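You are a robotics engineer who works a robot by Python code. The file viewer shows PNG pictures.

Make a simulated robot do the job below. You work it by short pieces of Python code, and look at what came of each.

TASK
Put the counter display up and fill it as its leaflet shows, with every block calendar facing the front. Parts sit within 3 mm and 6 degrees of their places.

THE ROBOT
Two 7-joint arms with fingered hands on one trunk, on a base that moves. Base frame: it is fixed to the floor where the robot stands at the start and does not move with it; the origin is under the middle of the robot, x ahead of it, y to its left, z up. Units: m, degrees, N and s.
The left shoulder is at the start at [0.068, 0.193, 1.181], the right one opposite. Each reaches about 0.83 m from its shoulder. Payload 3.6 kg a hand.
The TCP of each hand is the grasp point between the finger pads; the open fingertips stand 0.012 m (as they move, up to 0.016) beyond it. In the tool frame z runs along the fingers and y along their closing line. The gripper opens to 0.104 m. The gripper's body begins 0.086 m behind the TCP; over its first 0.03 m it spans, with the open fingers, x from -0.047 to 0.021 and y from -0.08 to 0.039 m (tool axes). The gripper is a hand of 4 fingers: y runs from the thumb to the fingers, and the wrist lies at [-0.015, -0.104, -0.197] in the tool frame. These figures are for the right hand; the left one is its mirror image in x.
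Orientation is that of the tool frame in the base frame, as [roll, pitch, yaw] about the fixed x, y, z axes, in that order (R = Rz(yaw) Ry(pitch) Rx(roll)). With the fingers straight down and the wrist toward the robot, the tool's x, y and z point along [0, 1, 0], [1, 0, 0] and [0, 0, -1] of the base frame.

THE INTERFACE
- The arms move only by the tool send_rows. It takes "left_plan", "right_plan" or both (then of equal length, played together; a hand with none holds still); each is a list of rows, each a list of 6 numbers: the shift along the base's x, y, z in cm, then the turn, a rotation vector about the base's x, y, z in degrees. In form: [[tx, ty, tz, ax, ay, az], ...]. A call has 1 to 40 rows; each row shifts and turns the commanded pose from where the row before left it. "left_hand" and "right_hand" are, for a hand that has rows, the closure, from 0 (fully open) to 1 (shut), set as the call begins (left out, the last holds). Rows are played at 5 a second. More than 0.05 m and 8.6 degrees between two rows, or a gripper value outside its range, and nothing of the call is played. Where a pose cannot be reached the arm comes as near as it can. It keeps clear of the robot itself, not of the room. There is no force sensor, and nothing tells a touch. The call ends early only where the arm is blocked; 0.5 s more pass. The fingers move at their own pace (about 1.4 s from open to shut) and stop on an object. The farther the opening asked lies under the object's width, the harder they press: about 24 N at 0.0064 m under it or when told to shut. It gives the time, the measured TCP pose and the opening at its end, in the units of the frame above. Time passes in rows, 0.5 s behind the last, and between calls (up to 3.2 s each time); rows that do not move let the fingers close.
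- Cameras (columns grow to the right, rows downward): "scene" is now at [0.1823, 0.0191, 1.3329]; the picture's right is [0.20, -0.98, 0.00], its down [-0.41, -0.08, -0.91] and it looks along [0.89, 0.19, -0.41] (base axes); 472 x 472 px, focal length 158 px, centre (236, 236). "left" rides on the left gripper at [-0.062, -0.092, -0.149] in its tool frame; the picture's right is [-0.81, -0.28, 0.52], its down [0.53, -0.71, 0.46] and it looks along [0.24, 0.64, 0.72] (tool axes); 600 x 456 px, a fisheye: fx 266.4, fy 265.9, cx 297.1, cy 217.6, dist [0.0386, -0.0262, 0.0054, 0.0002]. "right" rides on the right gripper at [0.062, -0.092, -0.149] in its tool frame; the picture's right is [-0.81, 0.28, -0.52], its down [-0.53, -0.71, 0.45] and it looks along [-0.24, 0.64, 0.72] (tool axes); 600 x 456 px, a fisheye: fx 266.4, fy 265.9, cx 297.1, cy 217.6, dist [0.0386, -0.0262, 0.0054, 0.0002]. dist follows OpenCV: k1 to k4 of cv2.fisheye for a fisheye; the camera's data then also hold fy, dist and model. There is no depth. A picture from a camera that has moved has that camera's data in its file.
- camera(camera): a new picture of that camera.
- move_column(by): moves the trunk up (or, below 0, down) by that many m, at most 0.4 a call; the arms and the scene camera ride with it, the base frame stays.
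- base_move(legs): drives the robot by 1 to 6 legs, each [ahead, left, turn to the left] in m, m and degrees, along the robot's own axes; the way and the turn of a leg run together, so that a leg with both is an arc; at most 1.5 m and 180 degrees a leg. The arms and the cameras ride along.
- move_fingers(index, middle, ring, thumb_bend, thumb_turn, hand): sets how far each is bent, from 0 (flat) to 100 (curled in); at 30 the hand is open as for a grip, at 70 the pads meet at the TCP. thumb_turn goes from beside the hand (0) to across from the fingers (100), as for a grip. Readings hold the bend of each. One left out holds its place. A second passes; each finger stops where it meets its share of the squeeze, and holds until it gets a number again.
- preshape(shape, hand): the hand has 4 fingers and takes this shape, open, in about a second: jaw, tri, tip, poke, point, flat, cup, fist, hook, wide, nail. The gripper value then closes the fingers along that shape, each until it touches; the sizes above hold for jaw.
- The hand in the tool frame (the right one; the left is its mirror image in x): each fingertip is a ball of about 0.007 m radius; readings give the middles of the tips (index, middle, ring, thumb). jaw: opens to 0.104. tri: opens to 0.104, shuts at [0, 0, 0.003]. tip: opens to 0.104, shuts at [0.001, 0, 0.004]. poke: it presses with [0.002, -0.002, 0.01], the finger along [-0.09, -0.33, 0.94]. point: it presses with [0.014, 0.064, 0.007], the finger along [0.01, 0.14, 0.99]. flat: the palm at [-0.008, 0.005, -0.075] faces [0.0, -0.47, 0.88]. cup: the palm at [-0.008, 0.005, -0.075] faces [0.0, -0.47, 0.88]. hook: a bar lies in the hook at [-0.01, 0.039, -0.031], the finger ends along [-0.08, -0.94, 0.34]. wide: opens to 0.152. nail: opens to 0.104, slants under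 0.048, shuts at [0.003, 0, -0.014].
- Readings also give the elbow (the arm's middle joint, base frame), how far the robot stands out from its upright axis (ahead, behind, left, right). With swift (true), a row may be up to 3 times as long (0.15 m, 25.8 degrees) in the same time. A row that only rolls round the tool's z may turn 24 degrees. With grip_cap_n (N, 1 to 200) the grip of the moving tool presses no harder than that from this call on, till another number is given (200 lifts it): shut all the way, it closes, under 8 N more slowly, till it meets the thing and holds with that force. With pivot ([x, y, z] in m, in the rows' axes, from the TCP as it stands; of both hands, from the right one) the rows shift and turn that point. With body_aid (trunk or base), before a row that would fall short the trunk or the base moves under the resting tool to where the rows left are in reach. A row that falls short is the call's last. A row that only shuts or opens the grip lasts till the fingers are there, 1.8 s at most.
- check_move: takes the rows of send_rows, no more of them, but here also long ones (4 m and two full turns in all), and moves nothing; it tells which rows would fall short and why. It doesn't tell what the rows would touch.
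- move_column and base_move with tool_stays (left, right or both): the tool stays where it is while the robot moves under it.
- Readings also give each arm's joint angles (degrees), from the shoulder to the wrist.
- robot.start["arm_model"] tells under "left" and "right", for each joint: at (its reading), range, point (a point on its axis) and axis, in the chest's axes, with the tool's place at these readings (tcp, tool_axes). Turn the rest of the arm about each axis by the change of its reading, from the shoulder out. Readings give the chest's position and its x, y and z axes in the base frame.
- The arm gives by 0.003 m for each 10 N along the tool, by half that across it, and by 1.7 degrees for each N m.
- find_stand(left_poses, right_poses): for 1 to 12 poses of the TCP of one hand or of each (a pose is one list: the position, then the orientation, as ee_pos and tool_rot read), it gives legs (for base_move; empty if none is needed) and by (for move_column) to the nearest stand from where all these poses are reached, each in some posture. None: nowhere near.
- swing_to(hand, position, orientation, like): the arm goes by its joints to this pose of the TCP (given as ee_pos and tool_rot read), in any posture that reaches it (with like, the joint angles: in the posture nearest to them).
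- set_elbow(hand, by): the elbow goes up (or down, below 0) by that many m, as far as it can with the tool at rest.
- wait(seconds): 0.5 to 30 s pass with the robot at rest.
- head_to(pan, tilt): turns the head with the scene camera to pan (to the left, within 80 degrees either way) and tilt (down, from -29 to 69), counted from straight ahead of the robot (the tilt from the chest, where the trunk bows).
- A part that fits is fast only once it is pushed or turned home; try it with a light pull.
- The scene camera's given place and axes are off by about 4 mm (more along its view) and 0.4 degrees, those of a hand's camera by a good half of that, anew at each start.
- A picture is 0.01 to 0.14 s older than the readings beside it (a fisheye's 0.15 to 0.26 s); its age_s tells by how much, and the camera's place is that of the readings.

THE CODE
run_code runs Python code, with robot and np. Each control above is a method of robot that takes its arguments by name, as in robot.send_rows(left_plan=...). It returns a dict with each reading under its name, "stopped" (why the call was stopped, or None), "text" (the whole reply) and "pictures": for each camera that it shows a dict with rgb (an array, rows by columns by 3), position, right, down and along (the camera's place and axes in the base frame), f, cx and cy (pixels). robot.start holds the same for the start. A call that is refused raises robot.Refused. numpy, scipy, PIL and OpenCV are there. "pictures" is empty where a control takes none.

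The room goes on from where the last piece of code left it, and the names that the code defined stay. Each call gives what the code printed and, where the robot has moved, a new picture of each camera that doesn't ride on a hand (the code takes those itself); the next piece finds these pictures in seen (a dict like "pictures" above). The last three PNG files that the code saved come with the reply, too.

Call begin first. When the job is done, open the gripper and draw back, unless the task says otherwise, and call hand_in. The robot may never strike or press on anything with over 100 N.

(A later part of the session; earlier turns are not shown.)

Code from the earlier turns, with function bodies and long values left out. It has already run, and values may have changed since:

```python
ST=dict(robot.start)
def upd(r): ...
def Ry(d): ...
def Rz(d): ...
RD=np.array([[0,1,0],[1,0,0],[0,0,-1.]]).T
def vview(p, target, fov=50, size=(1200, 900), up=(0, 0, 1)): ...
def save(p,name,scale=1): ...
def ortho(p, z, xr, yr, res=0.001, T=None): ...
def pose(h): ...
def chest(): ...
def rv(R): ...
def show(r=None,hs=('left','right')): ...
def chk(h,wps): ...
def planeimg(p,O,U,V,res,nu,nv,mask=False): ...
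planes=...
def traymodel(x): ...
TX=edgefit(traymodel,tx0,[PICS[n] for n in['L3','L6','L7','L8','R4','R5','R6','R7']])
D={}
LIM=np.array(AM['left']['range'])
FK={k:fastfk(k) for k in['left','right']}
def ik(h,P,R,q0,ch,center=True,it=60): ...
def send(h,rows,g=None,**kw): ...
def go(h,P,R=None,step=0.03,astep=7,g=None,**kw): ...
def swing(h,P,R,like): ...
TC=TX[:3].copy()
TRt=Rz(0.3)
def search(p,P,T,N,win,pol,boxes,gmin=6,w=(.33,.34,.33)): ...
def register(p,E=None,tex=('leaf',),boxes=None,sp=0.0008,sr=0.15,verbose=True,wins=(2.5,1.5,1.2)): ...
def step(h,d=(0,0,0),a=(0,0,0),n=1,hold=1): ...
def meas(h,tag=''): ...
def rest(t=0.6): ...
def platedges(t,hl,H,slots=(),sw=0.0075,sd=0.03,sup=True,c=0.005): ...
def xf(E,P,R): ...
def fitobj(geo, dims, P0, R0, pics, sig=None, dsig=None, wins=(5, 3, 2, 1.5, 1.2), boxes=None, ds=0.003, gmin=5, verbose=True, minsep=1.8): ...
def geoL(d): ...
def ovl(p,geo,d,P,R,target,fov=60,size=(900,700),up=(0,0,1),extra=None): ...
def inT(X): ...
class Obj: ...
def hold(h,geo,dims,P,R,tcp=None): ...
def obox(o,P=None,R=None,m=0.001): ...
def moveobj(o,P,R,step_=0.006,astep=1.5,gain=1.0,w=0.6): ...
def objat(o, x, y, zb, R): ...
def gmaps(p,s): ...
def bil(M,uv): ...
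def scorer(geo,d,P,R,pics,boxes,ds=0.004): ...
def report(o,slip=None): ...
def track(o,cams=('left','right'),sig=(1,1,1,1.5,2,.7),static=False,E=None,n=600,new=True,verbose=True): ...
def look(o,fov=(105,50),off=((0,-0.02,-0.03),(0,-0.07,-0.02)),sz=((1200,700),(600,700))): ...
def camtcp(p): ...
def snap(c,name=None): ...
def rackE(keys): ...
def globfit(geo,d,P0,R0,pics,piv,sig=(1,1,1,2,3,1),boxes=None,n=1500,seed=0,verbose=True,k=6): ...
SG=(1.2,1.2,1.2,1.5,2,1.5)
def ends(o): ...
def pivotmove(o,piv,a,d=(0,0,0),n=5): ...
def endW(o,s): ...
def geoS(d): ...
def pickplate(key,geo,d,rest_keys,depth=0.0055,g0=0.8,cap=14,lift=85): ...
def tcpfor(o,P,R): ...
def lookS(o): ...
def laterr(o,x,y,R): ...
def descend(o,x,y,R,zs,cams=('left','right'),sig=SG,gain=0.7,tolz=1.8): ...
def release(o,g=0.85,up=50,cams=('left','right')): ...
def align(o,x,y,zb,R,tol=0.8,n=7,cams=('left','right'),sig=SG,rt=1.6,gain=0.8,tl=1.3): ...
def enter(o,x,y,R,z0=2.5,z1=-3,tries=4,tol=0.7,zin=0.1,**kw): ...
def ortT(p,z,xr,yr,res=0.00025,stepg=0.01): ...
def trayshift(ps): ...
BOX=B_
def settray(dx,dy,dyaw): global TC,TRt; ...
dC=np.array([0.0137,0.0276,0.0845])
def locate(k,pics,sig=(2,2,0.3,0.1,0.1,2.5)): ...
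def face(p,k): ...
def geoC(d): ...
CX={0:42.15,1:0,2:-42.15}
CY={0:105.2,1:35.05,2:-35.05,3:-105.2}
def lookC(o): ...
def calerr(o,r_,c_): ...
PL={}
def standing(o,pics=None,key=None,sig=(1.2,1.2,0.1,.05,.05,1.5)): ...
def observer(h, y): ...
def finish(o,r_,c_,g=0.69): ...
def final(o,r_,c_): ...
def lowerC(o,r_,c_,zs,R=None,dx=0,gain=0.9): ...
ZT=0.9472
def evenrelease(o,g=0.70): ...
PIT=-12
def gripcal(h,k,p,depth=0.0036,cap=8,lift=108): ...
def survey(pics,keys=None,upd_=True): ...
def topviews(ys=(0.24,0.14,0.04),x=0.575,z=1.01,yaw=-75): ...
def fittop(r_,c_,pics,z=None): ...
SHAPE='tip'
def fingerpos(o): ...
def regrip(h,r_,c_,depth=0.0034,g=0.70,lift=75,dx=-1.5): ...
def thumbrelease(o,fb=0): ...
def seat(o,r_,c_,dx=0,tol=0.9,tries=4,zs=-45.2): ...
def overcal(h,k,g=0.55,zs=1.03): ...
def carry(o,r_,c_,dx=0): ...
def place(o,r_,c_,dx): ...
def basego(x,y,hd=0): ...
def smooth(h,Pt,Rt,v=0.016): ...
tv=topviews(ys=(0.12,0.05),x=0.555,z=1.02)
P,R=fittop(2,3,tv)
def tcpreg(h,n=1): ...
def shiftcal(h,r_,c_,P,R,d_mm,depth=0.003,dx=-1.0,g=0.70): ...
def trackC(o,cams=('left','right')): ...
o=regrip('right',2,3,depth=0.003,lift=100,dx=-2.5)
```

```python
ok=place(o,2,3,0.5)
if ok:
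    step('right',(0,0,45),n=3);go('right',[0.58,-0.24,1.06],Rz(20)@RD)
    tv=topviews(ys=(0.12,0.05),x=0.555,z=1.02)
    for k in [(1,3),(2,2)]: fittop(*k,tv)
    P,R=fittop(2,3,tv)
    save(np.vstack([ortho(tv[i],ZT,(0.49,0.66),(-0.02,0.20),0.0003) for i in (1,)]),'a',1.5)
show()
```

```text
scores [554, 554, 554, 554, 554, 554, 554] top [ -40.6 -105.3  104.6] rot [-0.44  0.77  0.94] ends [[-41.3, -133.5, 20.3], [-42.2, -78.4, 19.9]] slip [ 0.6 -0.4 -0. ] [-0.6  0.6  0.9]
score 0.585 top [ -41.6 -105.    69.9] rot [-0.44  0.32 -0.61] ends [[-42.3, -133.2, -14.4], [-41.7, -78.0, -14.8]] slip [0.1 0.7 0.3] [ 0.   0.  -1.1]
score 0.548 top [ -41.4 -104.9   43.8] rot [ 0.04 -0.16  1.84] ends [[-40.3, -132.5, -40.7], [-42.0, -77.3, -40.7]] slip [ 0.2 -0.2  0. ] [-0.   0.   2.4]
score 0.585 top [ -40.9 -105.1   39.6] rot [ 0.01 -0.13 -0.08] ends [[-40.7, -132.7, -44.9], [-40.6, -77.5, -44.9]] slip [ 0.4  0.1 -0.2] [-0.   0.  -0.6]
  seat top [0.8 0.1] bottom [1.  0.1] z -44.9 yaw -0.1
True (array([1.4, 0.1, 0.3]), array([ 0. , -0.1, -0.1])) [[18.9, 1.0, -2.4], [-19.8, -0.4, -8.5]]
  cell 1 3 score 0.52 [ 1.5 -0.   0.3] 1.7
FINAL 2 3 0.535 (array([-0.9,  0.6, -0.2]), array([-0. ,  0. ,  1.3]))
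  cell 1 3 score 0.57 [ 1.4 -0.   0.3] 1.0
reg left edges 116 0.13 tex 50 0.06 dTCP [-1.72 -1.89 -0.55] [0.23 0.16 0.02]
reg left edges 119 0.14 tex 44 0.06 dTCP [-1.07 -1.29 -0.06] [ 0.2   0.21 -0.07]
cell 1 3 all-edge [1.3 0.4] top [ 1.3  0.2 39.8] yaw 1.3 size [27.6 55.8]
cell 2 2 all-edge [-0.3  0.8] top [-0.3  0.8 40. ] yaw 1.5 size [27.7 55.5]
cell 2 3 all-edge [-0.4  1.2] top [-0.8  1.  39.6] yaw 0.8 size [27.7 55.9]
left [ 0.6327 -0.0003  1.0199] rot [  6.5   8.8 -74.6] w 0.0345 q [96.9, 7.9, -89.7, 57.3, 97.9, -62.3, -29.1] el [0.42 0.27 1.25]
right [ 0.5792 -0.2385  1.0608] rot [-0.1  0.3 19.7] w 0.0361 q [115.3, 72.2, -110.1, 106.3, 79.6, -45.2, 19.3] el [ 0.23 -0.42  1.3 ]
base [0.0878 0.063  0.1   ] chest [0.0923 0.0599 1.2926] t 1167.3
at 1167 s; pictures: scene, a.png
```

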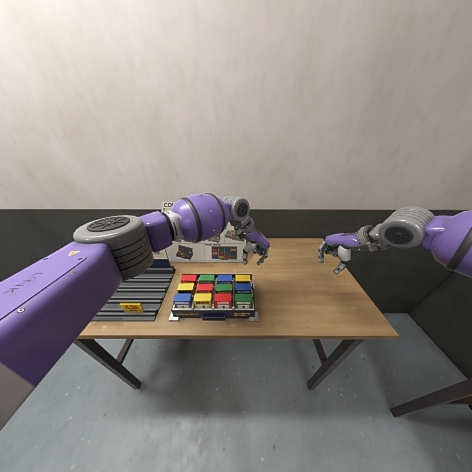

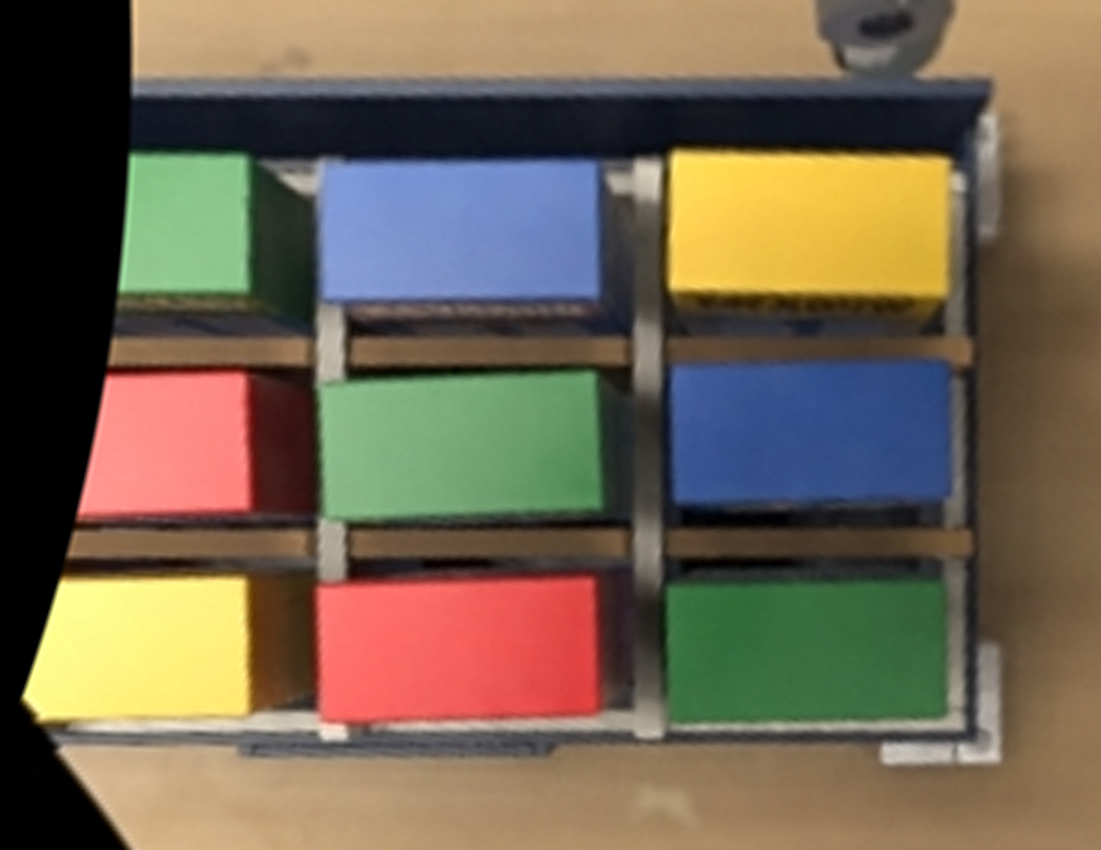

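```python
PL[2,3].P=np.r_[P[:2],ZT];PL[2,3].R=Rz(rv(R)[2])
tvH=topviews(ys=(0.03,0.14,0.25),x=0.644,z=1.02)
print([np.round(p['position'],4) for p in tvH])
print(TX)
save(np.vstack([ortho(p,TC[2],(0.615,0.675),(-0.02,0.305),0.0002) for p in tvH]),'a')
```

```text
OFF TARGET left [-0.0421  0.0103 -0.0004] 0.3462083936200336
reg left edges 140 0.23 tex 46 0.06 dTCP [-0.15 -0.53 -0.11] [0.06 0.22 0.  ]
OFF TARGET left [-0.0318 -0.0726 -0.0002] 0.2448776644952613
reg left edges 157 0.32 tex 54 0.05 dTCP [-1.01 -1.04  0.12] [ 0.15  0.25 -0.07]
OFF TARGET left [-0.0076 -0.0445 -0.0001] 0.24487766449525913
reg left edges 194 0.18 tex 35 0.07 dTCP [-1.23 -1.39 -0.2 ] [ 0.05  0.09 -0.05]
[array([0.6026, 0.0383, 1.1843]), array([0.6121, 0.0654, 1.1842]), array([0.6341, 0.2039, 1.184 ])]
[0.5722 0.1429 0.9075 0.09   0.0652 0.1423 0.005  0.0073 0.0422 0.0701]
at 1173 s; pictures: scene, a.png
```

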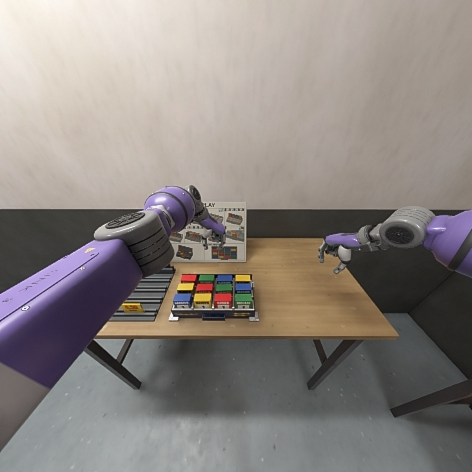

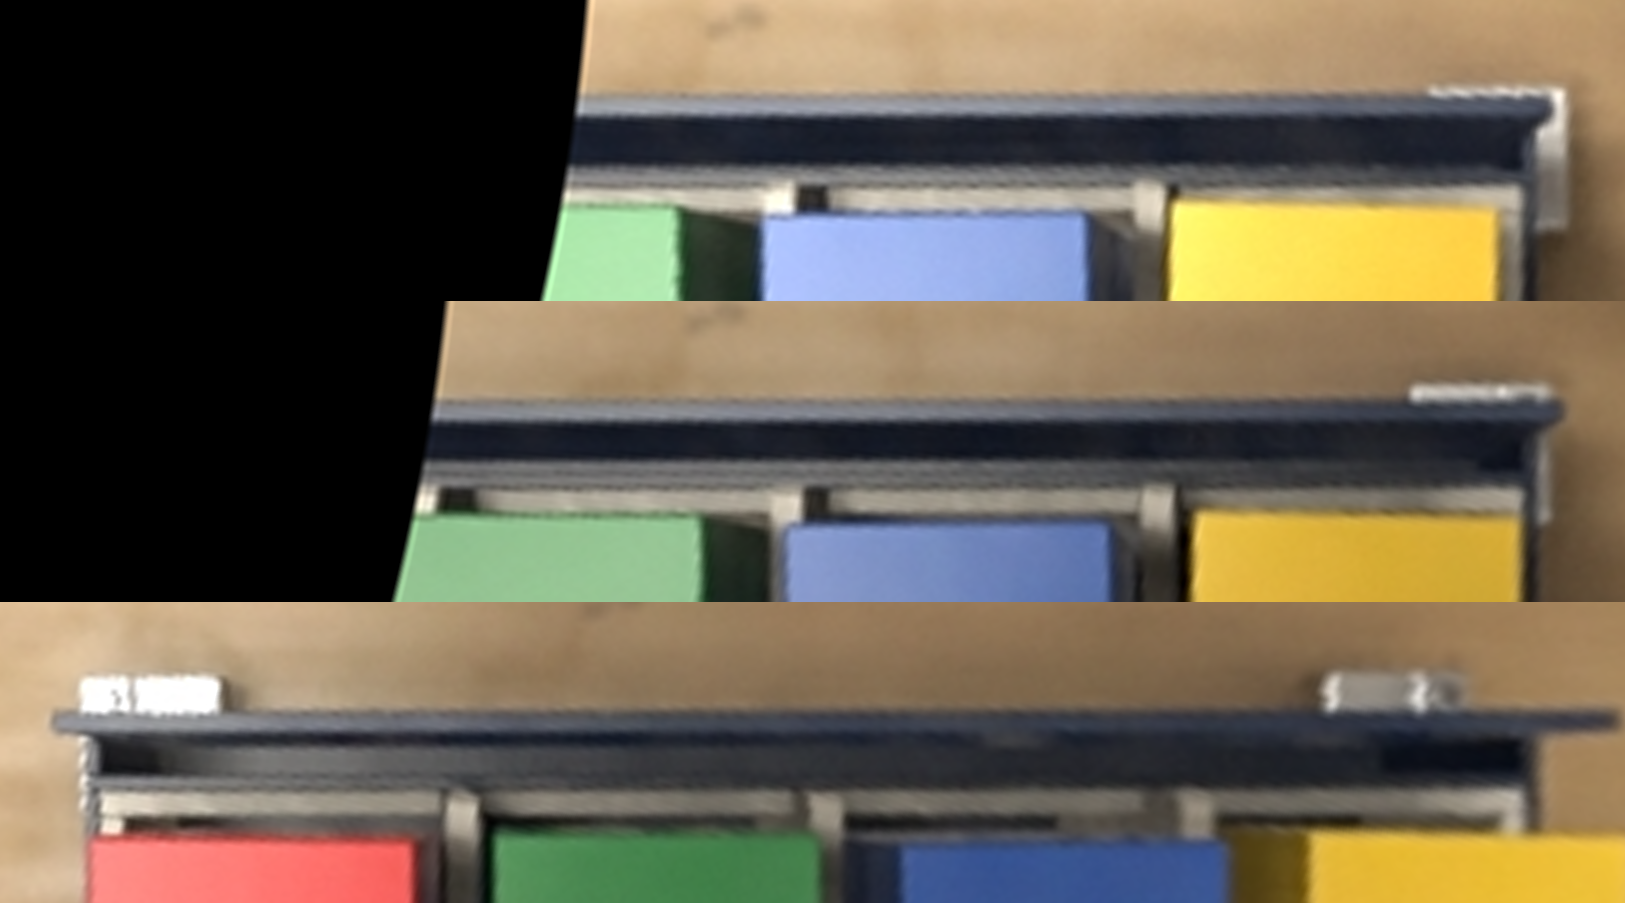

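```python
go('left',[0.60,0.25,1.07],Rz(-60)@RD)
c0,C0=chest();print(LIM)
TH={'pick':[0.7144,0.502,1.04],'up':[0.7144,0.502,1.135],'mid':[0.68,0.32,1.135],'over':[0.644,0.143,1.135],'in':[0.644,0.143,1.035]}
for bx,by in [(0.1,0.06),(0.1,0.13),(0.14,0.06),(0.14,0.13),(0.14,0.2),(0.18,0.1),(0.06,0.13),(0.1,0.0)]:
    print(bx,by,end=': ');qq=[95,40,-90,100,30,-70,80]
    for k,P_ in TH.items():
        qq,e,m,el=ik('left',P_,RD,qq,(np.array([bx+0.004,by,c0[2]]),C0));print(k,round(e*1000),round(m),end=' | ')
    print(np.round(qq))
print(D['tag'],SG)
```

```text
OFF TARGET left [ 0.1131 -0.0934 -0.0498] 17.811876473146366
[[ -66.  170.]
 [ -23.  147.]
 [-147.  147.]
 [   2.  144.]
 [-164.  164.]
 [-115.  115.]
 [-172.  172.]]
0.1 0.06: pick 0 54 | up 0 50 | mid 0 46 | over 0 39 | in 0 42 | [ 96.  35. -91. 100.  48. -73.  72.]
0.1 0.13: pick 0 59 | up 0 50 | mid 0 43 | over 0 38 | in 0 40 | [ 99.  23. -94.  94.  49. -75.  78.]
0.14 0.06: pick 0 60 | up 0 50 | mid 0 42 | over 0 34 | in 0 34 | [ 98.  38. -94. 110.  47. -75.  79.]
0.14 0.13: pick 0 58 | up 0 49 | mid 0 40 | over 0 36 | in 0 38 | [101.  26. -97. 104.  48. -77.  85.]
0.14 0.2: pick 0 54 | up 0 47 | mid 0 40 | over 0 36 | in 0 36 | [102.  13. -98.  95.  50. -79.  89.]
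0.18 0.1: pick 0 55 | up 0 48 | mid 0 30 | over 0 27 | in 0 28 | [102.  33. -99. 116.  47. -80.  90.]
0.06 0.13: pick 0 50 | up 0 51 | mid 0 46 | over 0 40 | in 0 43 | [ 97.  20. -90.  83.  49. -71.  70.]
0.1 0.0: pick 0 35 | up 0 35 | mid 0 47 | over 0 40 | in 0 42 | [ 93.  44. -86. 102.  49. -70.  65.]
[0.5155 0.4268 0.926  0.4385 0.0352 0.004 ] (1.2, 1.2, 1.2, 1.5, 2, 1.5)
at 1174 s; pictures: scene
```

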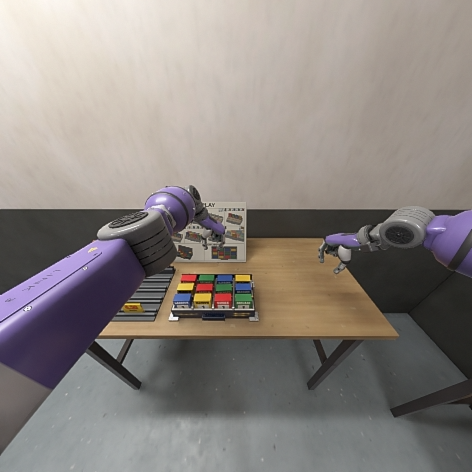

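```python
show();P0,R0=pose('left')
print(chk('left',[(P0+[-0.06,0.02,0.0],R0)]))
print(chk('left',[([0.60,0.25,1.07],Rz(-60)@RD)]))
```

```text
left [0.7131 0.1566 1.0202] rot [  6.5   8.3 -74.7] w 0.0345 q [97.8, -0.3, -78.9, 5.1, 104.4, -76.7, -74.0] el [0.42 0.22 1.26]
right [ 0.5791 -0.2388  1.0608] rot [-0.1  0.3 19.7] w 0.0361 q [115.6, 72.4, -110.0, 106.5, 79.6, -45.5, 19.3] el [ 0.23 -0.42  1.3 ]
base [0.0878 0.063  0.1   ] chest [0.0921 0.0593 1.2927] t 1173.7
left hand would fall short: row 1, 2 (row 1: joint 4 at its end (1 is at the shoulder); short by 0.031 m and 0.0 degrees; another posture of the arm reaches the last pose; with body_aid the robot looks for a place from which the rows are in reach)
left fingertips at the last pose, as now bent (base frame): [[0.58, 0.337, 1.014], [0.586, 0.354, 1.08], [0.601, 0.362, 1.086], [0.561, 0.382, 1.024]]
left hand would fall short: row 1, 2, 3, 4 (row 1: joint 4 at its end (1 is at the shoulder); short by 0.038 m and 4.0 degrees; another posture of the arm reaches the last pose; with body_aid the robot looks for a place from which the rows are in reach)
left fingertips at the last pose, as now bent (base frame): [[0.514, 0.394, 1.067], [0.507, 0.419, 1.13], [0.518, 0.432, 1.137], [0.483, 0.432, 1.068]]
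at 1174 s; pictures: scene
```

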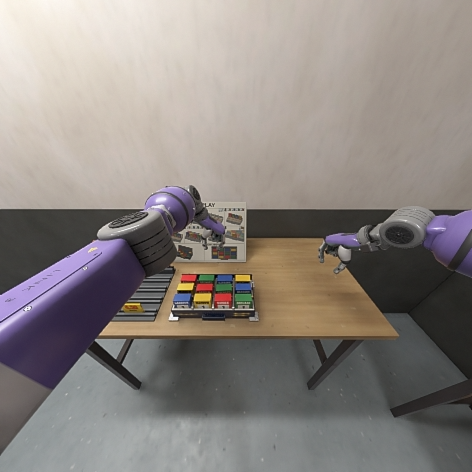

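```python
ch=chest();q0=np.array(ST['left_joint angles']);Pn=np.array([0.63,0.2,1.10]);Rn=Rz(-65)@RD
q1,e,m,el=ik('left',Pn,Rn,[98,25,-88,60,104,-65,-50],ch,center=False);print(np.round(q1),e,m)
path=np.array([ch[0]+ch[1]@FK['left'](q0+(q1-q0)*t)[0] for t in np.linspace(0,1,9)]);print(np.round(path,3))
if path[:,2].min()>1.0 and path[:,0].max()<0.76:
    r=swing('left',Pn,Rn,q1);print(r['stopped']);show()
```

```text
[101.  45. -85.  82. 107. -61. -32.] 1.7103601409904286e-16 53.883913168222094
[[0.714 0.156 1.022]
 [0.723 0.165 1.035]
 [0.727 0.173 1.048]
 [0.725 0.18  1.06 ]
 [0.717 0.187 1.071]
 [0.704 0.192 1.081]
 [0.684 0.196 1.089]
 [0.66  0.199 1.095]
 [0.63  0.2   1.1  ]]
None
left [0.63   0.2003 1.1005] rot [  0.4  -0.4 -64.8] w 0.0345 q [98.5, 44.5, -80.3, 82.8, 103.5, -62.9, -31.0] el [0.35 0.45 1.27]
right [ 0.5791 -0.2386  1.0606] rot [-0.1  0.3 19.7] w 0.0361 q [115.6, 72.4, -110.0, 106.5, 79.6, -45.5, 19.3] el [ 0.23 -0.42  1.3 ]
base [0.0878 0.063  0.1   ] chest [0.0921 0.0596 1.2926] t 1176.3
at 1176 s; pictures: scene
```

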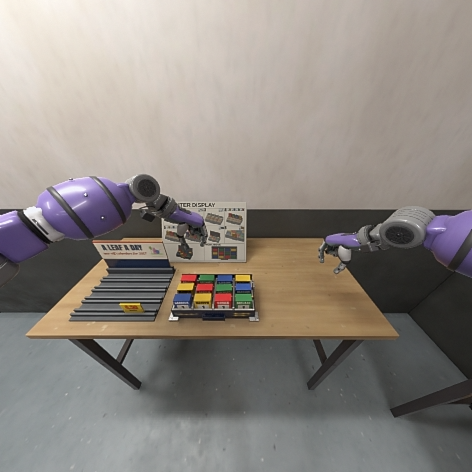

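```python
go('left',[0.55,0.30,1.10],Rz(-20)@RD)
basego(0.155,0.10)
HP=[]
for P_,yw in [([0.60,0.40,1.03],0),([0.60,0.55,1.03],0),([0.72,0.56,1.11],0),([0.76,0.47,1.11],-45),([0.70,0.30,1.09],10)]:
    t=chk('left',[(P_,Rz(yw)@RD)])
    if not t.startswith('every'): print(P_,t);continue
    if P_[2]>1.08 and pose('left')[0][2]<1.08: go('left',np.r_[pose('left')[0][:2],P_[2]])
    go('left',P_,Rz(yw)@RD);rest();HP.append(register(snap('left'),E=traymodel(TX),tex=('leaf','hdr'),sp=0.002,sr=0.3))
ims=[vview(p,(0.714,0.502,0.96),85,(800,600))['rgb'] for p in HP]
save(np.vstack([np.hstack(ims[:2]),np.hstack(ims[2:4])]),'a');show();print(planes['hdr'])
```

```text
base [0.1528 0.0968 0.2   ] None
reg left edges 150 0.1 tex 135 0.05 dTCP [ 1.08  1.35 -1.35] [-0.08 -0.14 -0.09]
reg left edges 71 0.08 tex 109 0.09 dTCP [ 0.71  0.48 -0.58] [-0.04 -0.2  -0.08]
reg left edges 28 0.31 tex 164 0.07 dTCP [0.51 0.47 0.01] [-0.03 -0.06  0.04]
reg left edges 237 0.12 tex 188 0.08 dTCP [-0.46 -0.18  0.64] [ 0.02 -0.01 -0.03]
reg left edges 193 0.29 tex 163 0.1 dTCP [0.77 0.82 0.26] [-0.02 -0.03 -0.08]
left [0.7002 0.2996 1.0898] rot [ 0.  -0.2 10. ] w 0.0345 q [102.1, 50.0, -88.6, 103.9, 55.3, -75.0, 68.1] el [0.4  0.51 1.29]
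right [ 0.6458 -0.2016  1.0608] rot [-0.1  0.3 19.7] w 0.0361 q [115.4, 72.3, -110.1, 106.3, 79.6, -45.3, 19.3] el [ 0.3  -0.38  1.31]
base [0.153  0.0969 0.2   ] chest [0.1587 0.0964 1.2918] t 1192.6
(array([0.7115, 0.6449, 1.046 ]), array([ 0.0074, -1.    , -0.    ]), array([-0.0005,  0.    , -1.    ]), 0.0007, 410, 170)
at 1193 s; pictures: scene, a.png
```

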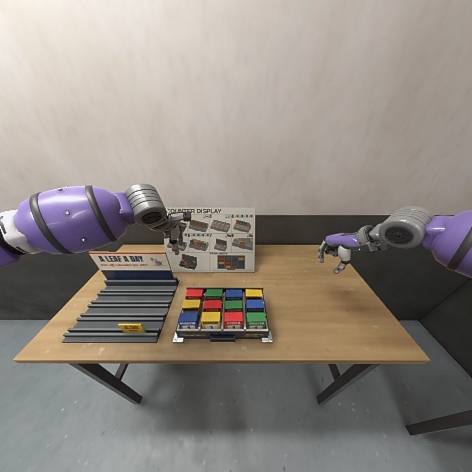

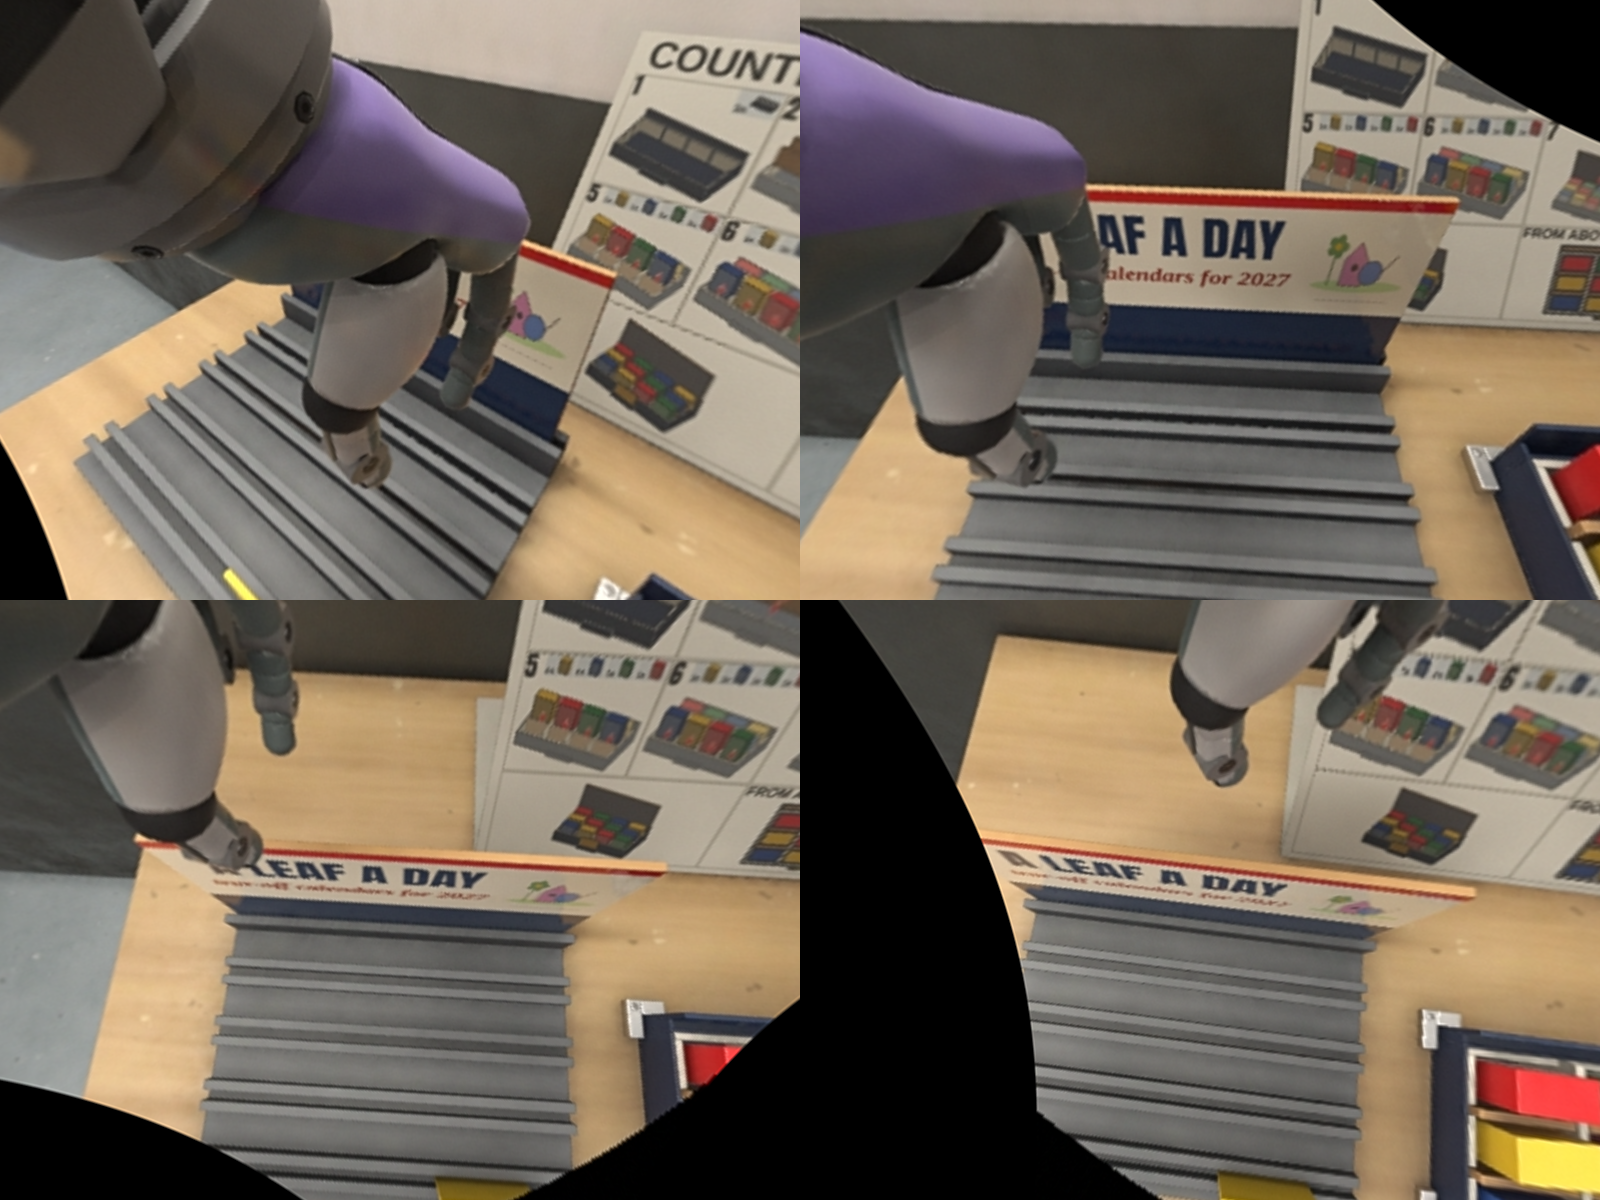

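```python
print(planes['leaf'])
go('left',[0.70,0.22,1.06],Rz(0)@Ry(-25)@RD);rest();pl=register(snap('left'),E=traymodel(TX),sp=0.002,sr=0.3)
O,U,V,res,nu,nv=planes['leaf']
im=planeimg(pl,O,U,V,res/2.2,int(nu*2.2),int(nv*2.2));print(im.shape);save(im,'a')
im2=planeimg(HP[3-2],np.array([0.7115,0.66,1.06]),*planes['hdr'][1:3],0.00025,1280,840);save(im2,'b')
```

```text
(array([0.9376, 0.435 , 1.1235]), array([ 0.0014, -1.    , -0.0008]), array([-0.5015,  0.    , -0.8651]), 0.0007, 600, 430)
reg left edges 14 0.19 tex 108 0.06 dTCP [-0.22 -0.83  0.78] [-0.01 -0.11 -0.09]
(946, 1320, 3)
at 1194 s; pictures: scene, a.png, b.png
```

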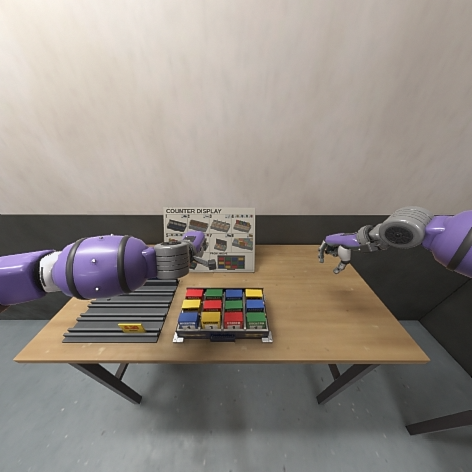

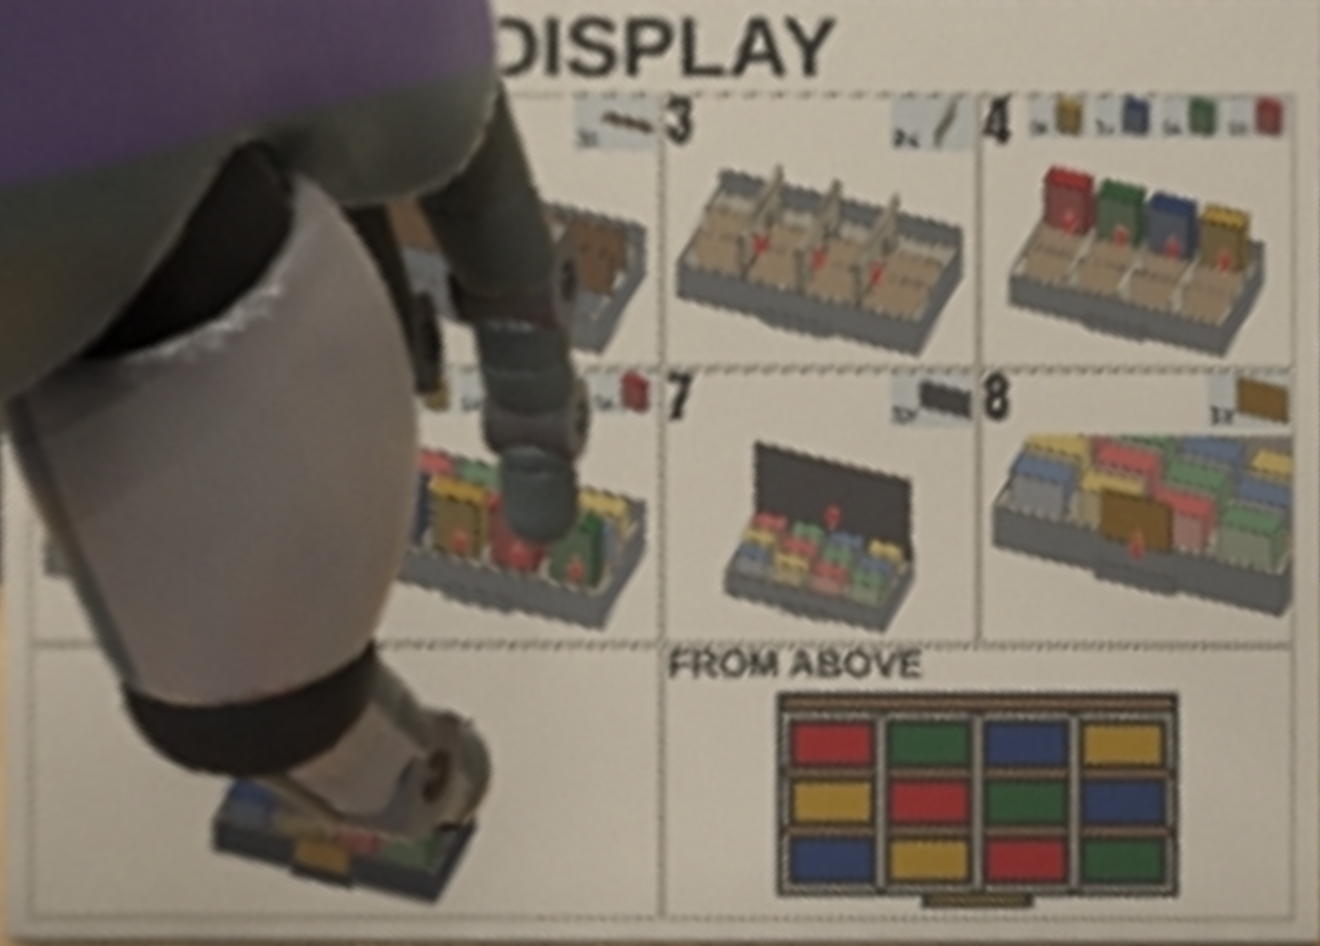

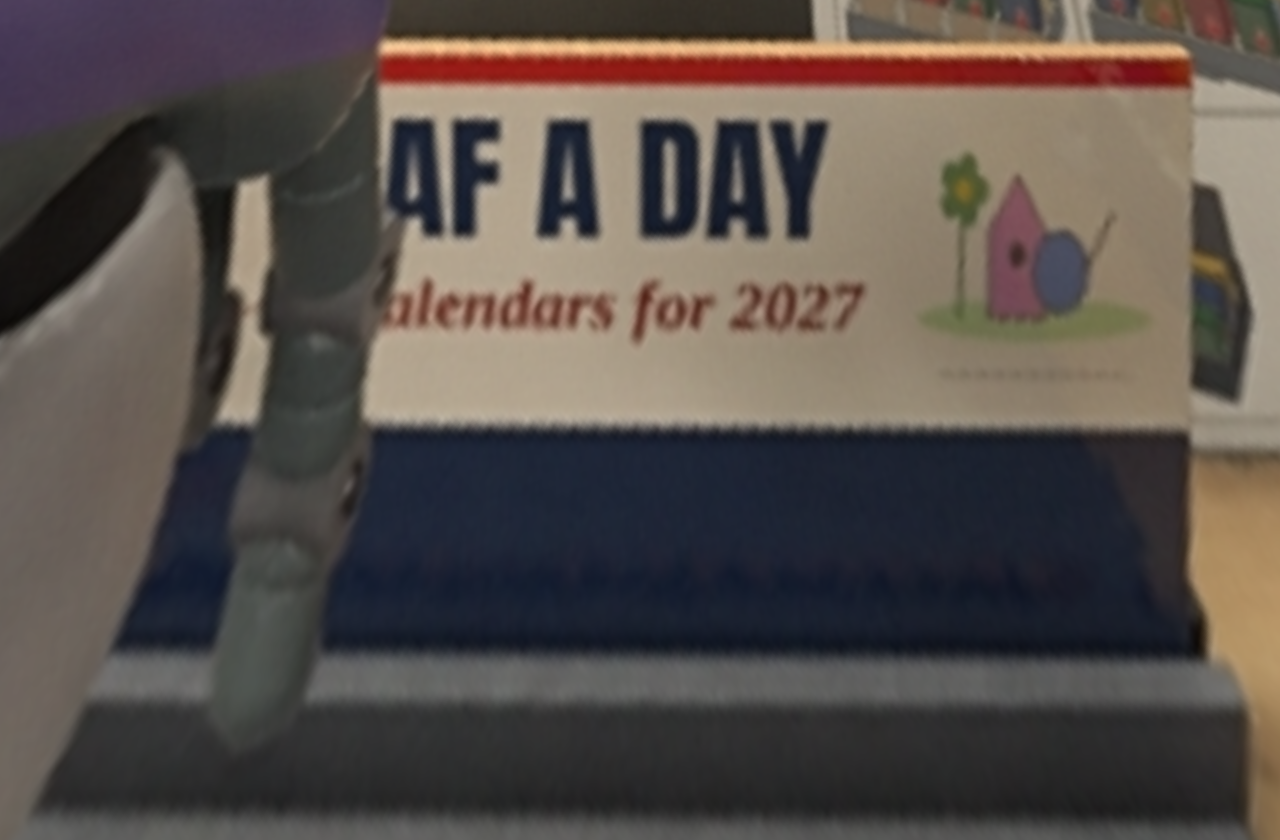

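```python
def geoH(d,bottom=True):
    t,hl,H,s1,s2=d;v=lambda *a:np.array(a,float);c=0.005;E=[]
    for s in(-1,1):
        E.append((v(s*t/2,-hl+c,0),v(s*t/2,hl-c,0),v(s,0,1)))
        if bottom:E.append((v(s*t/2,-hl+c,-H),v(s*t/2,hl-c,-H),v(s,0,-1)))
        for e in(-1,1):E.append((v(s*t/2,e*hl,-c),v(s*t/2,e*hl,-H+(c if bottom else 0.035)),v(s,e,0)))
    for s in(s1,s2):E.append((v(-t/2,-hl+c,-s),v(-t/2,hl-c,-s),v(0,0,1)))
    return E,((0,0,-H/2),(t/2,hl,H/2))
geoH0=lambda d:geoH(d,False)
go('left',[0.66,0.35,1.10],RD);go('left',[0.63,0.70,1.09],Rz(-10)@RD);rest();HP.append(register(snap('left'),E=traymodel(TX),tex=('leaf','hdr'),sp=0.002,sr=0.3))
go('left',[0.72,0.68,1.10],Rz(-60)@RD);rest();HP.append(register(snap('left'),E=traymodel(TX),tex=('leaf','hdr'),sp=0.002,sr=0.3))
dH=np.array([0.004,0.140,0.18,0.007,0.093])
PH,RH,dH=fitobj(geoH0,dH,np.array([0.7145,0.502,1.0455]),Rz(0.42),HP,sig=[.002,.002,.002,.5,.5,.5],dsig=[.001,.002,1e-6,.001,.002],wins=(2.5,1.8,1.3,1.2))
print(PH,rv(RH),dH*1000)
ims=[ovl(HP[i],geoH0,dH,PH,RH,(0.714,0.502,0.98),80,(800,600)) for i in (3,4,5,6)]
save(np.vstack([np.hstack(ims[:2]),np.hstack(ims[2:4])]),'a');show()
```

```text
OFF TARGET left [-0.0009 -0.0015  0.0044] 0.3162277298936354
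reg left edges 39 0.09 tex 121 0.07 dTCP [-0.02 -0.19 -0.12] [-0.04 -0.12 -0.03]
OFF TARGET left [-0.0643  0.0143 -0.0078] 35.90049890898738
reg left edges 88 0.16 tex 134 0.07 dTCP [-0.12 -0.68  0.48] [ 0.08 -0.13 -0.12]
fit n,med [(59, 0.08), (301, 0.08), (363, 0.12), (395, 0.18), (71, 0.48), (407, 0.06), (406, 0.07)]
[0.7153 0.5027 1.0464] [ 0.1651 -0.033   0.3007] [  5.2774 140.4511 180.       7.4151  93.2373]
left [0.6565 0.6949 1.0907] rot [ -0.    0.3 -24. ] w 0.0345 q [102.6, 54.7, -78.3, 10.6, 113.9, -78.5, -71.7] el [0.38 0.53 1.29]
right [ 0.6461 -0.2001  1.0603] rot [-0.1  0.3 19.7] w 0.0361 q [115.9, 72.5, -109.9, 106.7, 79.6, -45.7, 19.3] el [ 0.3  -0.38  1.3 ]
base [0.153  0.0969 0.2   ] chest [0.1606 0.0981 1.2909] t 1200.8
at 1201 s; pictures: scene, a.png
```

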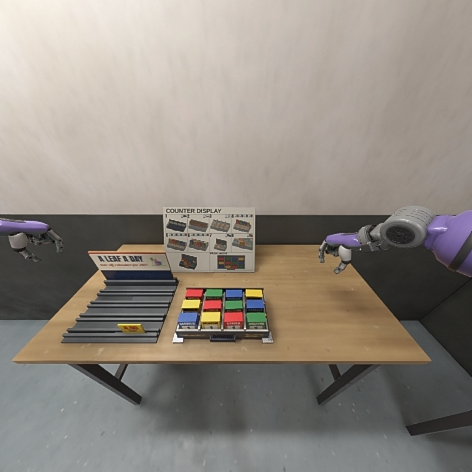

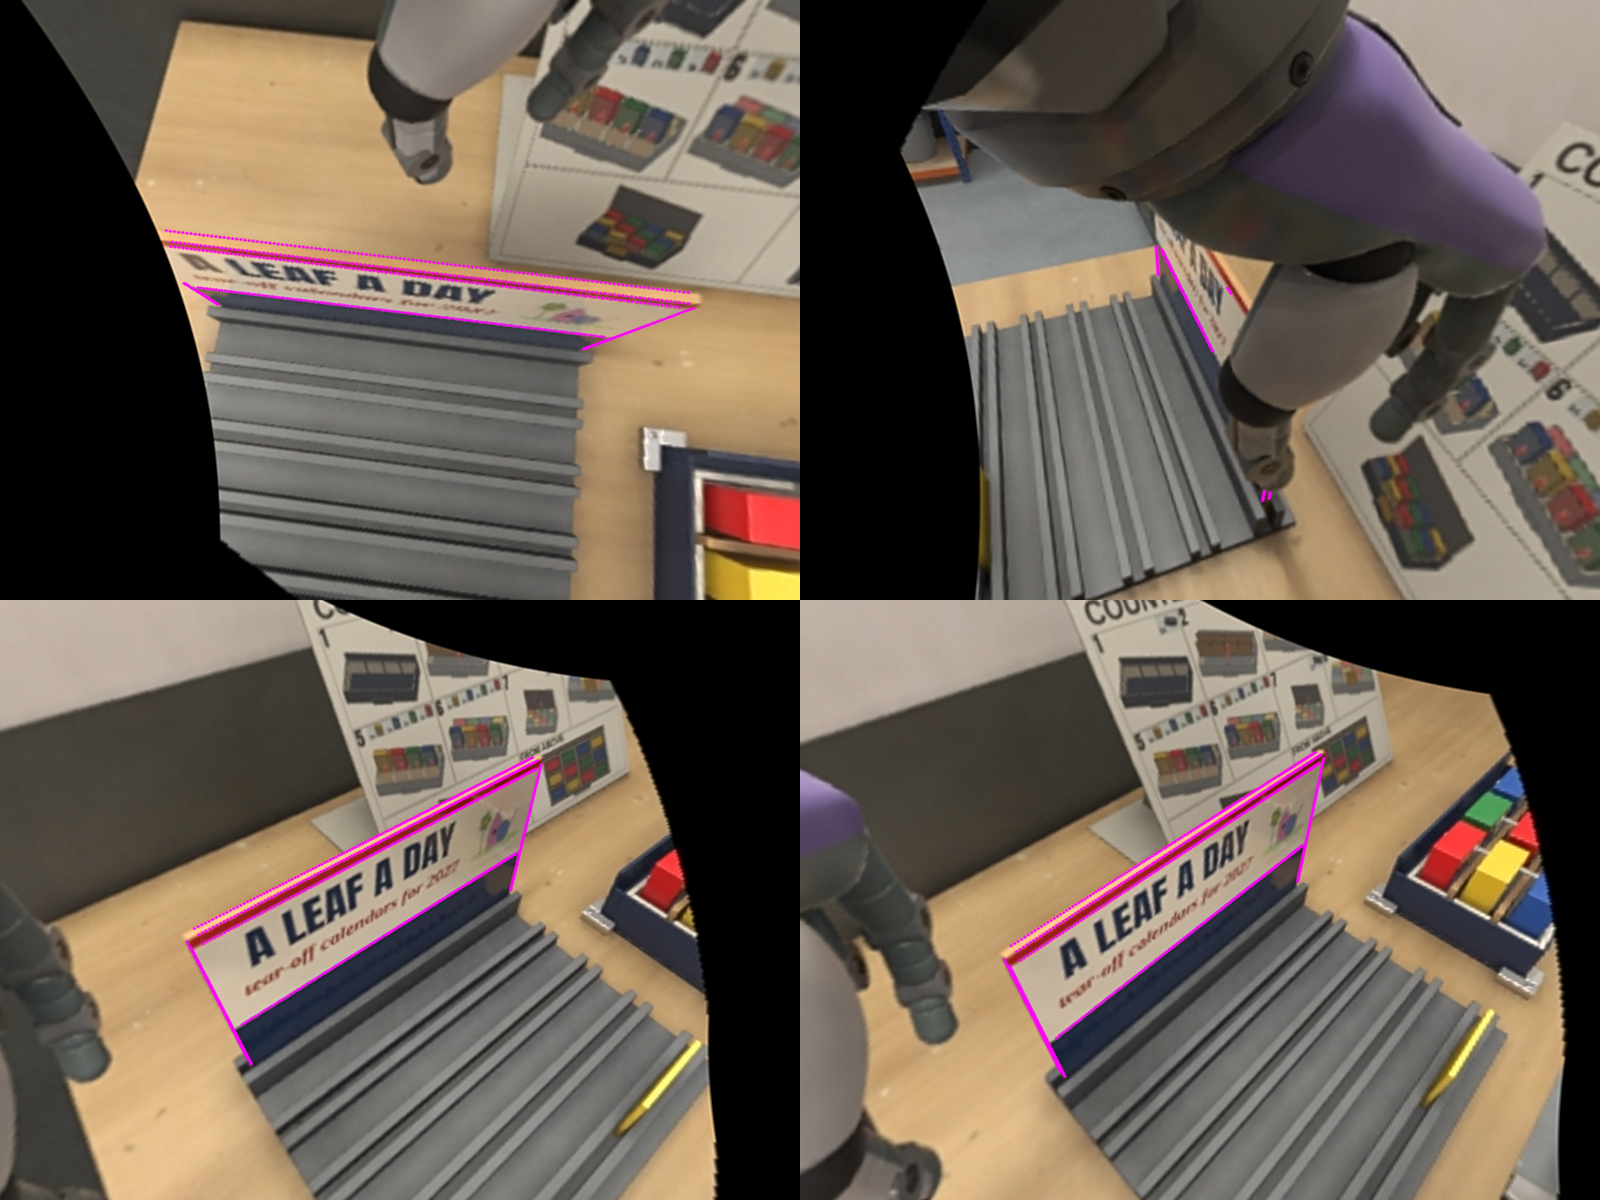

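```python
def goc(h,P,R=None,**kw):
    t=chk(h,[(np.array(P,float),R if R is not None else pose(h)[1])]);assert t.startswith('every'),t
    return go(h,P,R,**kw)
def jswing(h,Pn,Rn,qg,zmin,xmax=0.78):
    ch=chest();q0=np.array(ST[h+'_joint angles']);q1,e,m,el=ik(h,Pn,Rn,qg,ch,center=False)
    path=np.array([ch[0]+ch[1]@FK[h](q0+(q1-q0)*t)[0] for t in np.linspace(0,1,9)]);print(np.round(q1),round(e,4),round(m),path.min(0),path.max(0))
    assert e<1e-3 and path[:,2].min()>zmin and path[:,0].max()<xmax
    r=swing(h,Pn,Rn,q1);print(r['stopped'])
t=chk('left',[(np.array([0.62,0.62,1.11]),Rz(-10)@RD)]);print(t)
if t.startswith('every'): go('left',[0.62,0.62,1.11],Rz(-10)@RD)
else: jswing('left',np.array([0.60,0.64,1.12]),Rz(-10)@RD,[100,75,-80,60,105,-60,-30],1.075)
show()
```

```text
every row is in reach
left fingertips at the last pose, as now bent (base frame): [[0.437, 0.766, 1.107], [0.413, 0.777, 1.17], [0.41, 0.794, 1.176], [0.388, 0.768, 1.108]]
left [0.6189 0.6192 1.1105] rot [  0.3  -0.1 -10. ] w 0.0345 q [103.7, 84.8, -86.6, 80.3, 99.6, -57.8, -17.5] el [0.23 0.6  1.29]
right [ 0.6462 -0.2     1.0602] rot [-0.1  0.3 19.7] w 0.0361 q [115.5, 72.3, -110.1, 106.4, 79.6, -45.4, 19.3] el [ 0.3  -0.38  1.3 ]
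base [0.153  0.0969 0.2   ] chest [0.159  0.0964 1.2928] t 1202.5
at 1203 s; pictures: scene
```

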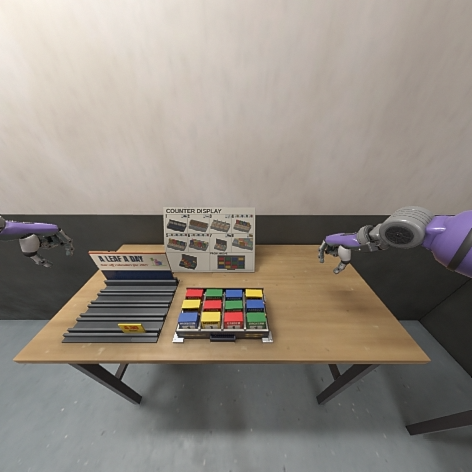

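```python
dH[0]=0.005;dH[1]=0.1402;PH[0]-=0.0001
upd(robot.preshape(shape='tri',hand='left'));send('left',[[0]*6],g=0.75)
Rg=Rz(rv(RH)[2])@RD;Pg=PH-[0,0,0.010]
goc('left',Pg+[0,0,0.07],Rg);goc('left',Pg+[0,0,0.03],Rg,step=0.012);rest()
p=register(snap('left'),E=traymodel(TX),tex=('leaf','hdr'));e=Pg-p['tcp'][0];print('to go',e*1000)
step('left',e*1000,rv(Rg@p['tcp'][1].T),n=6);rest()
p=register(snap('left'),E=traymodel(TX),tex=('leaf','hdr'));e=Pg-p['tcp'][0];print('err',e*1000,rv(Rg@p['tcp'][1].T),ST['left_fingertips'])
save(ovl(p,geoH0,dH,PH,RH,PH+[0,-0.03,-0.03],100,(1200,800)),'a');show()
```

```text
reg left edges 64 0.17 tex 156 0.11 dTCP [ 0.48  0.01 -0.28] [-0.07 -0.18 -0.01]
to go [  0.0776   0.426  -29.0916]
reg left edges 45 0.16 tex 127 0.1 dTCP [ 1.47 -0.45 -0.06] [-0.   -0.19 -0.08]
err [ 0.2398  0.2411 -0.0449] [-0.1478  0.1771  0.2541] [[-0.0093, 0.0198, 0.0046], [0.0082, 0.0197, 0.0045], [0.0249, -0.0075, -0.054], [-0.0006, -0.0209, 0.0025]]
left [0.7131 0.5023 1.0366] rot [0.2 0.1 0.1] w 0.025 q [98.6, 66.6, -92.7, 82.3, 76.1, -47.4, 21.3] el [0.33 0.57 1.27]
right [ 0.6461 -0.2001  1.0603] rot [-0.1  0.3 19.7] w 0.0361 q [115.7, 72.4, -110.0, 106.5, 79.6, -45.5, 19.3] el [ 0.3  -0.38  1.3 ]
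base [0.153  0.0969 0.2   ] chest [0.1589 0.0969 1.2911] t 1211.2
at 1211 s; pictures: scene, a.png
```

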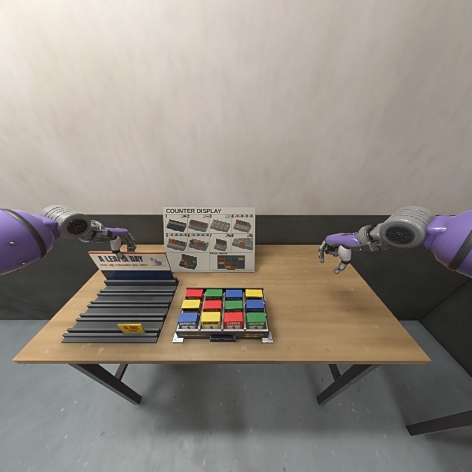

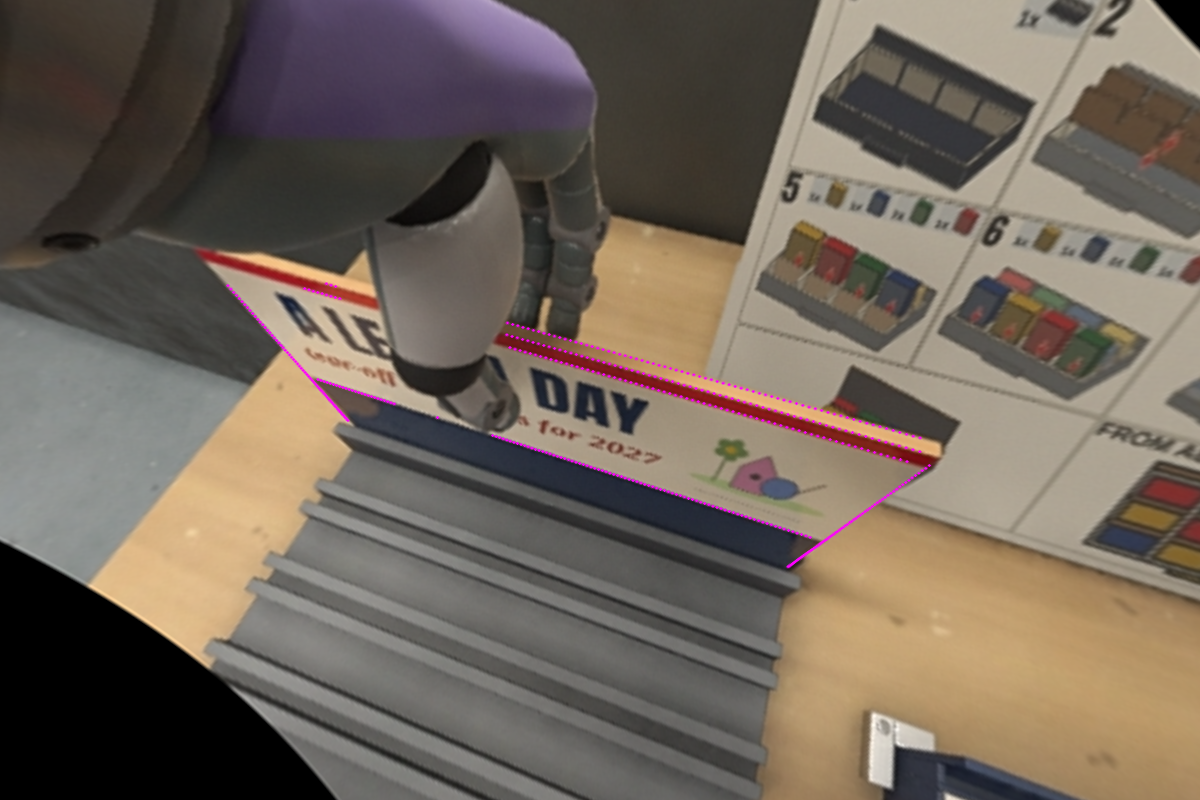

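```python
send('left',[[0]*6],g=1.0,grip_cap_n=14);rest();print(ST['left_gripper_width'],ST['left_fingertips'])
p=register(snap('left'),E=traymodel(TX),tex=('leaf',),boxes=list(BOX.values())+[(PH-[0,0,0.09],RH,(0.004,0.142,0.09))]);print('tcp-Pg',(p['tcp'][0]-Pg)*1000)
o=hold('left',geoH0,dH,PH,RH,p['tcp']);track(o,cams=('left',),E=traymodel(TX),sig=(1,1,1,0.7,1.5,1))
step('left',(0,0,12),n=6);rest();track(o,cams=('left',),E=traymodel(TX),sig=(1,1,1,1,1.5,1));print(ST['left_fingertips'])
save(ovl(o.pics['left'],geoH0,dH,o.P,o.R,o.P+[0,-0.03,-0.03],100,(1200,800)),'a');show()
```

```text
0.0016 [[-0.0094, 0.0071, 0.0034], [0.0093, 0.0065, 0.0042], [0.0255, -0.0064, -0.0615], [-0.0006, -0.0093, 0.0025]]
reg left edges 44 0.1 tex 103 0.06 dTCP [ 1.69 -0.12 -0.59] [-0.15 -0.25 -0.11]
tcp-Pg [ 0.0799  0.0609 -0.5058]
scores [667, 667, 667, 667, 667, 667, 531] fit n,med [(313, 0.12)]
top [139.7 361.3 140. ] rot [-0.71 -1.31 -0.2 ] ends [[143.3, 218.9, -38.2], [144.3, 499.3, -41.7]] slip [-3.9  1.7  1.2] [-0.9 -1.3 -0.4]
scores [678, 678, 678, 678, 678, 678, 678] fit n,med [(309, 0.14)]
top [139.5 360.7 151.1] rot [ 1.14 -1.27 -0.1 ] ends [[143.3, 224.1, -31.6], [143.7, 504.5, -26.0]] slip [-0.  -0.4 -0.6] [1.9 0.  0.1]
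[[-0.0081, 0.0065, 0.0041], [0.0093, 0.0065, 0.0042], [0.0252, -0.0049, -0.0654], [-0.0006, -0.0093, 0.0025]]
left [0.7139 0.5016 1.0481] rot [0.2 0.  0.1] w 0.0004 q [101.4, 66.8, -94.9, 82.6, 77.3, -48.0, 21.2] el [0.32 0.56 1.28]
right [ 0.6462 -0.2002  1.0603] rot [-0.1  0.3 19.7] w 0.0361 q [115.6, 72.3, -110.1, 106.4, 79.6, -45.4, 19.3] el [ 0.3  -0.38  1.3 ]
base [0.153  0.0969 0.2   ] chest [0.159  0.0957 1.2917] t 1215.3
at 1215 s; pictures: scene, a.png
```

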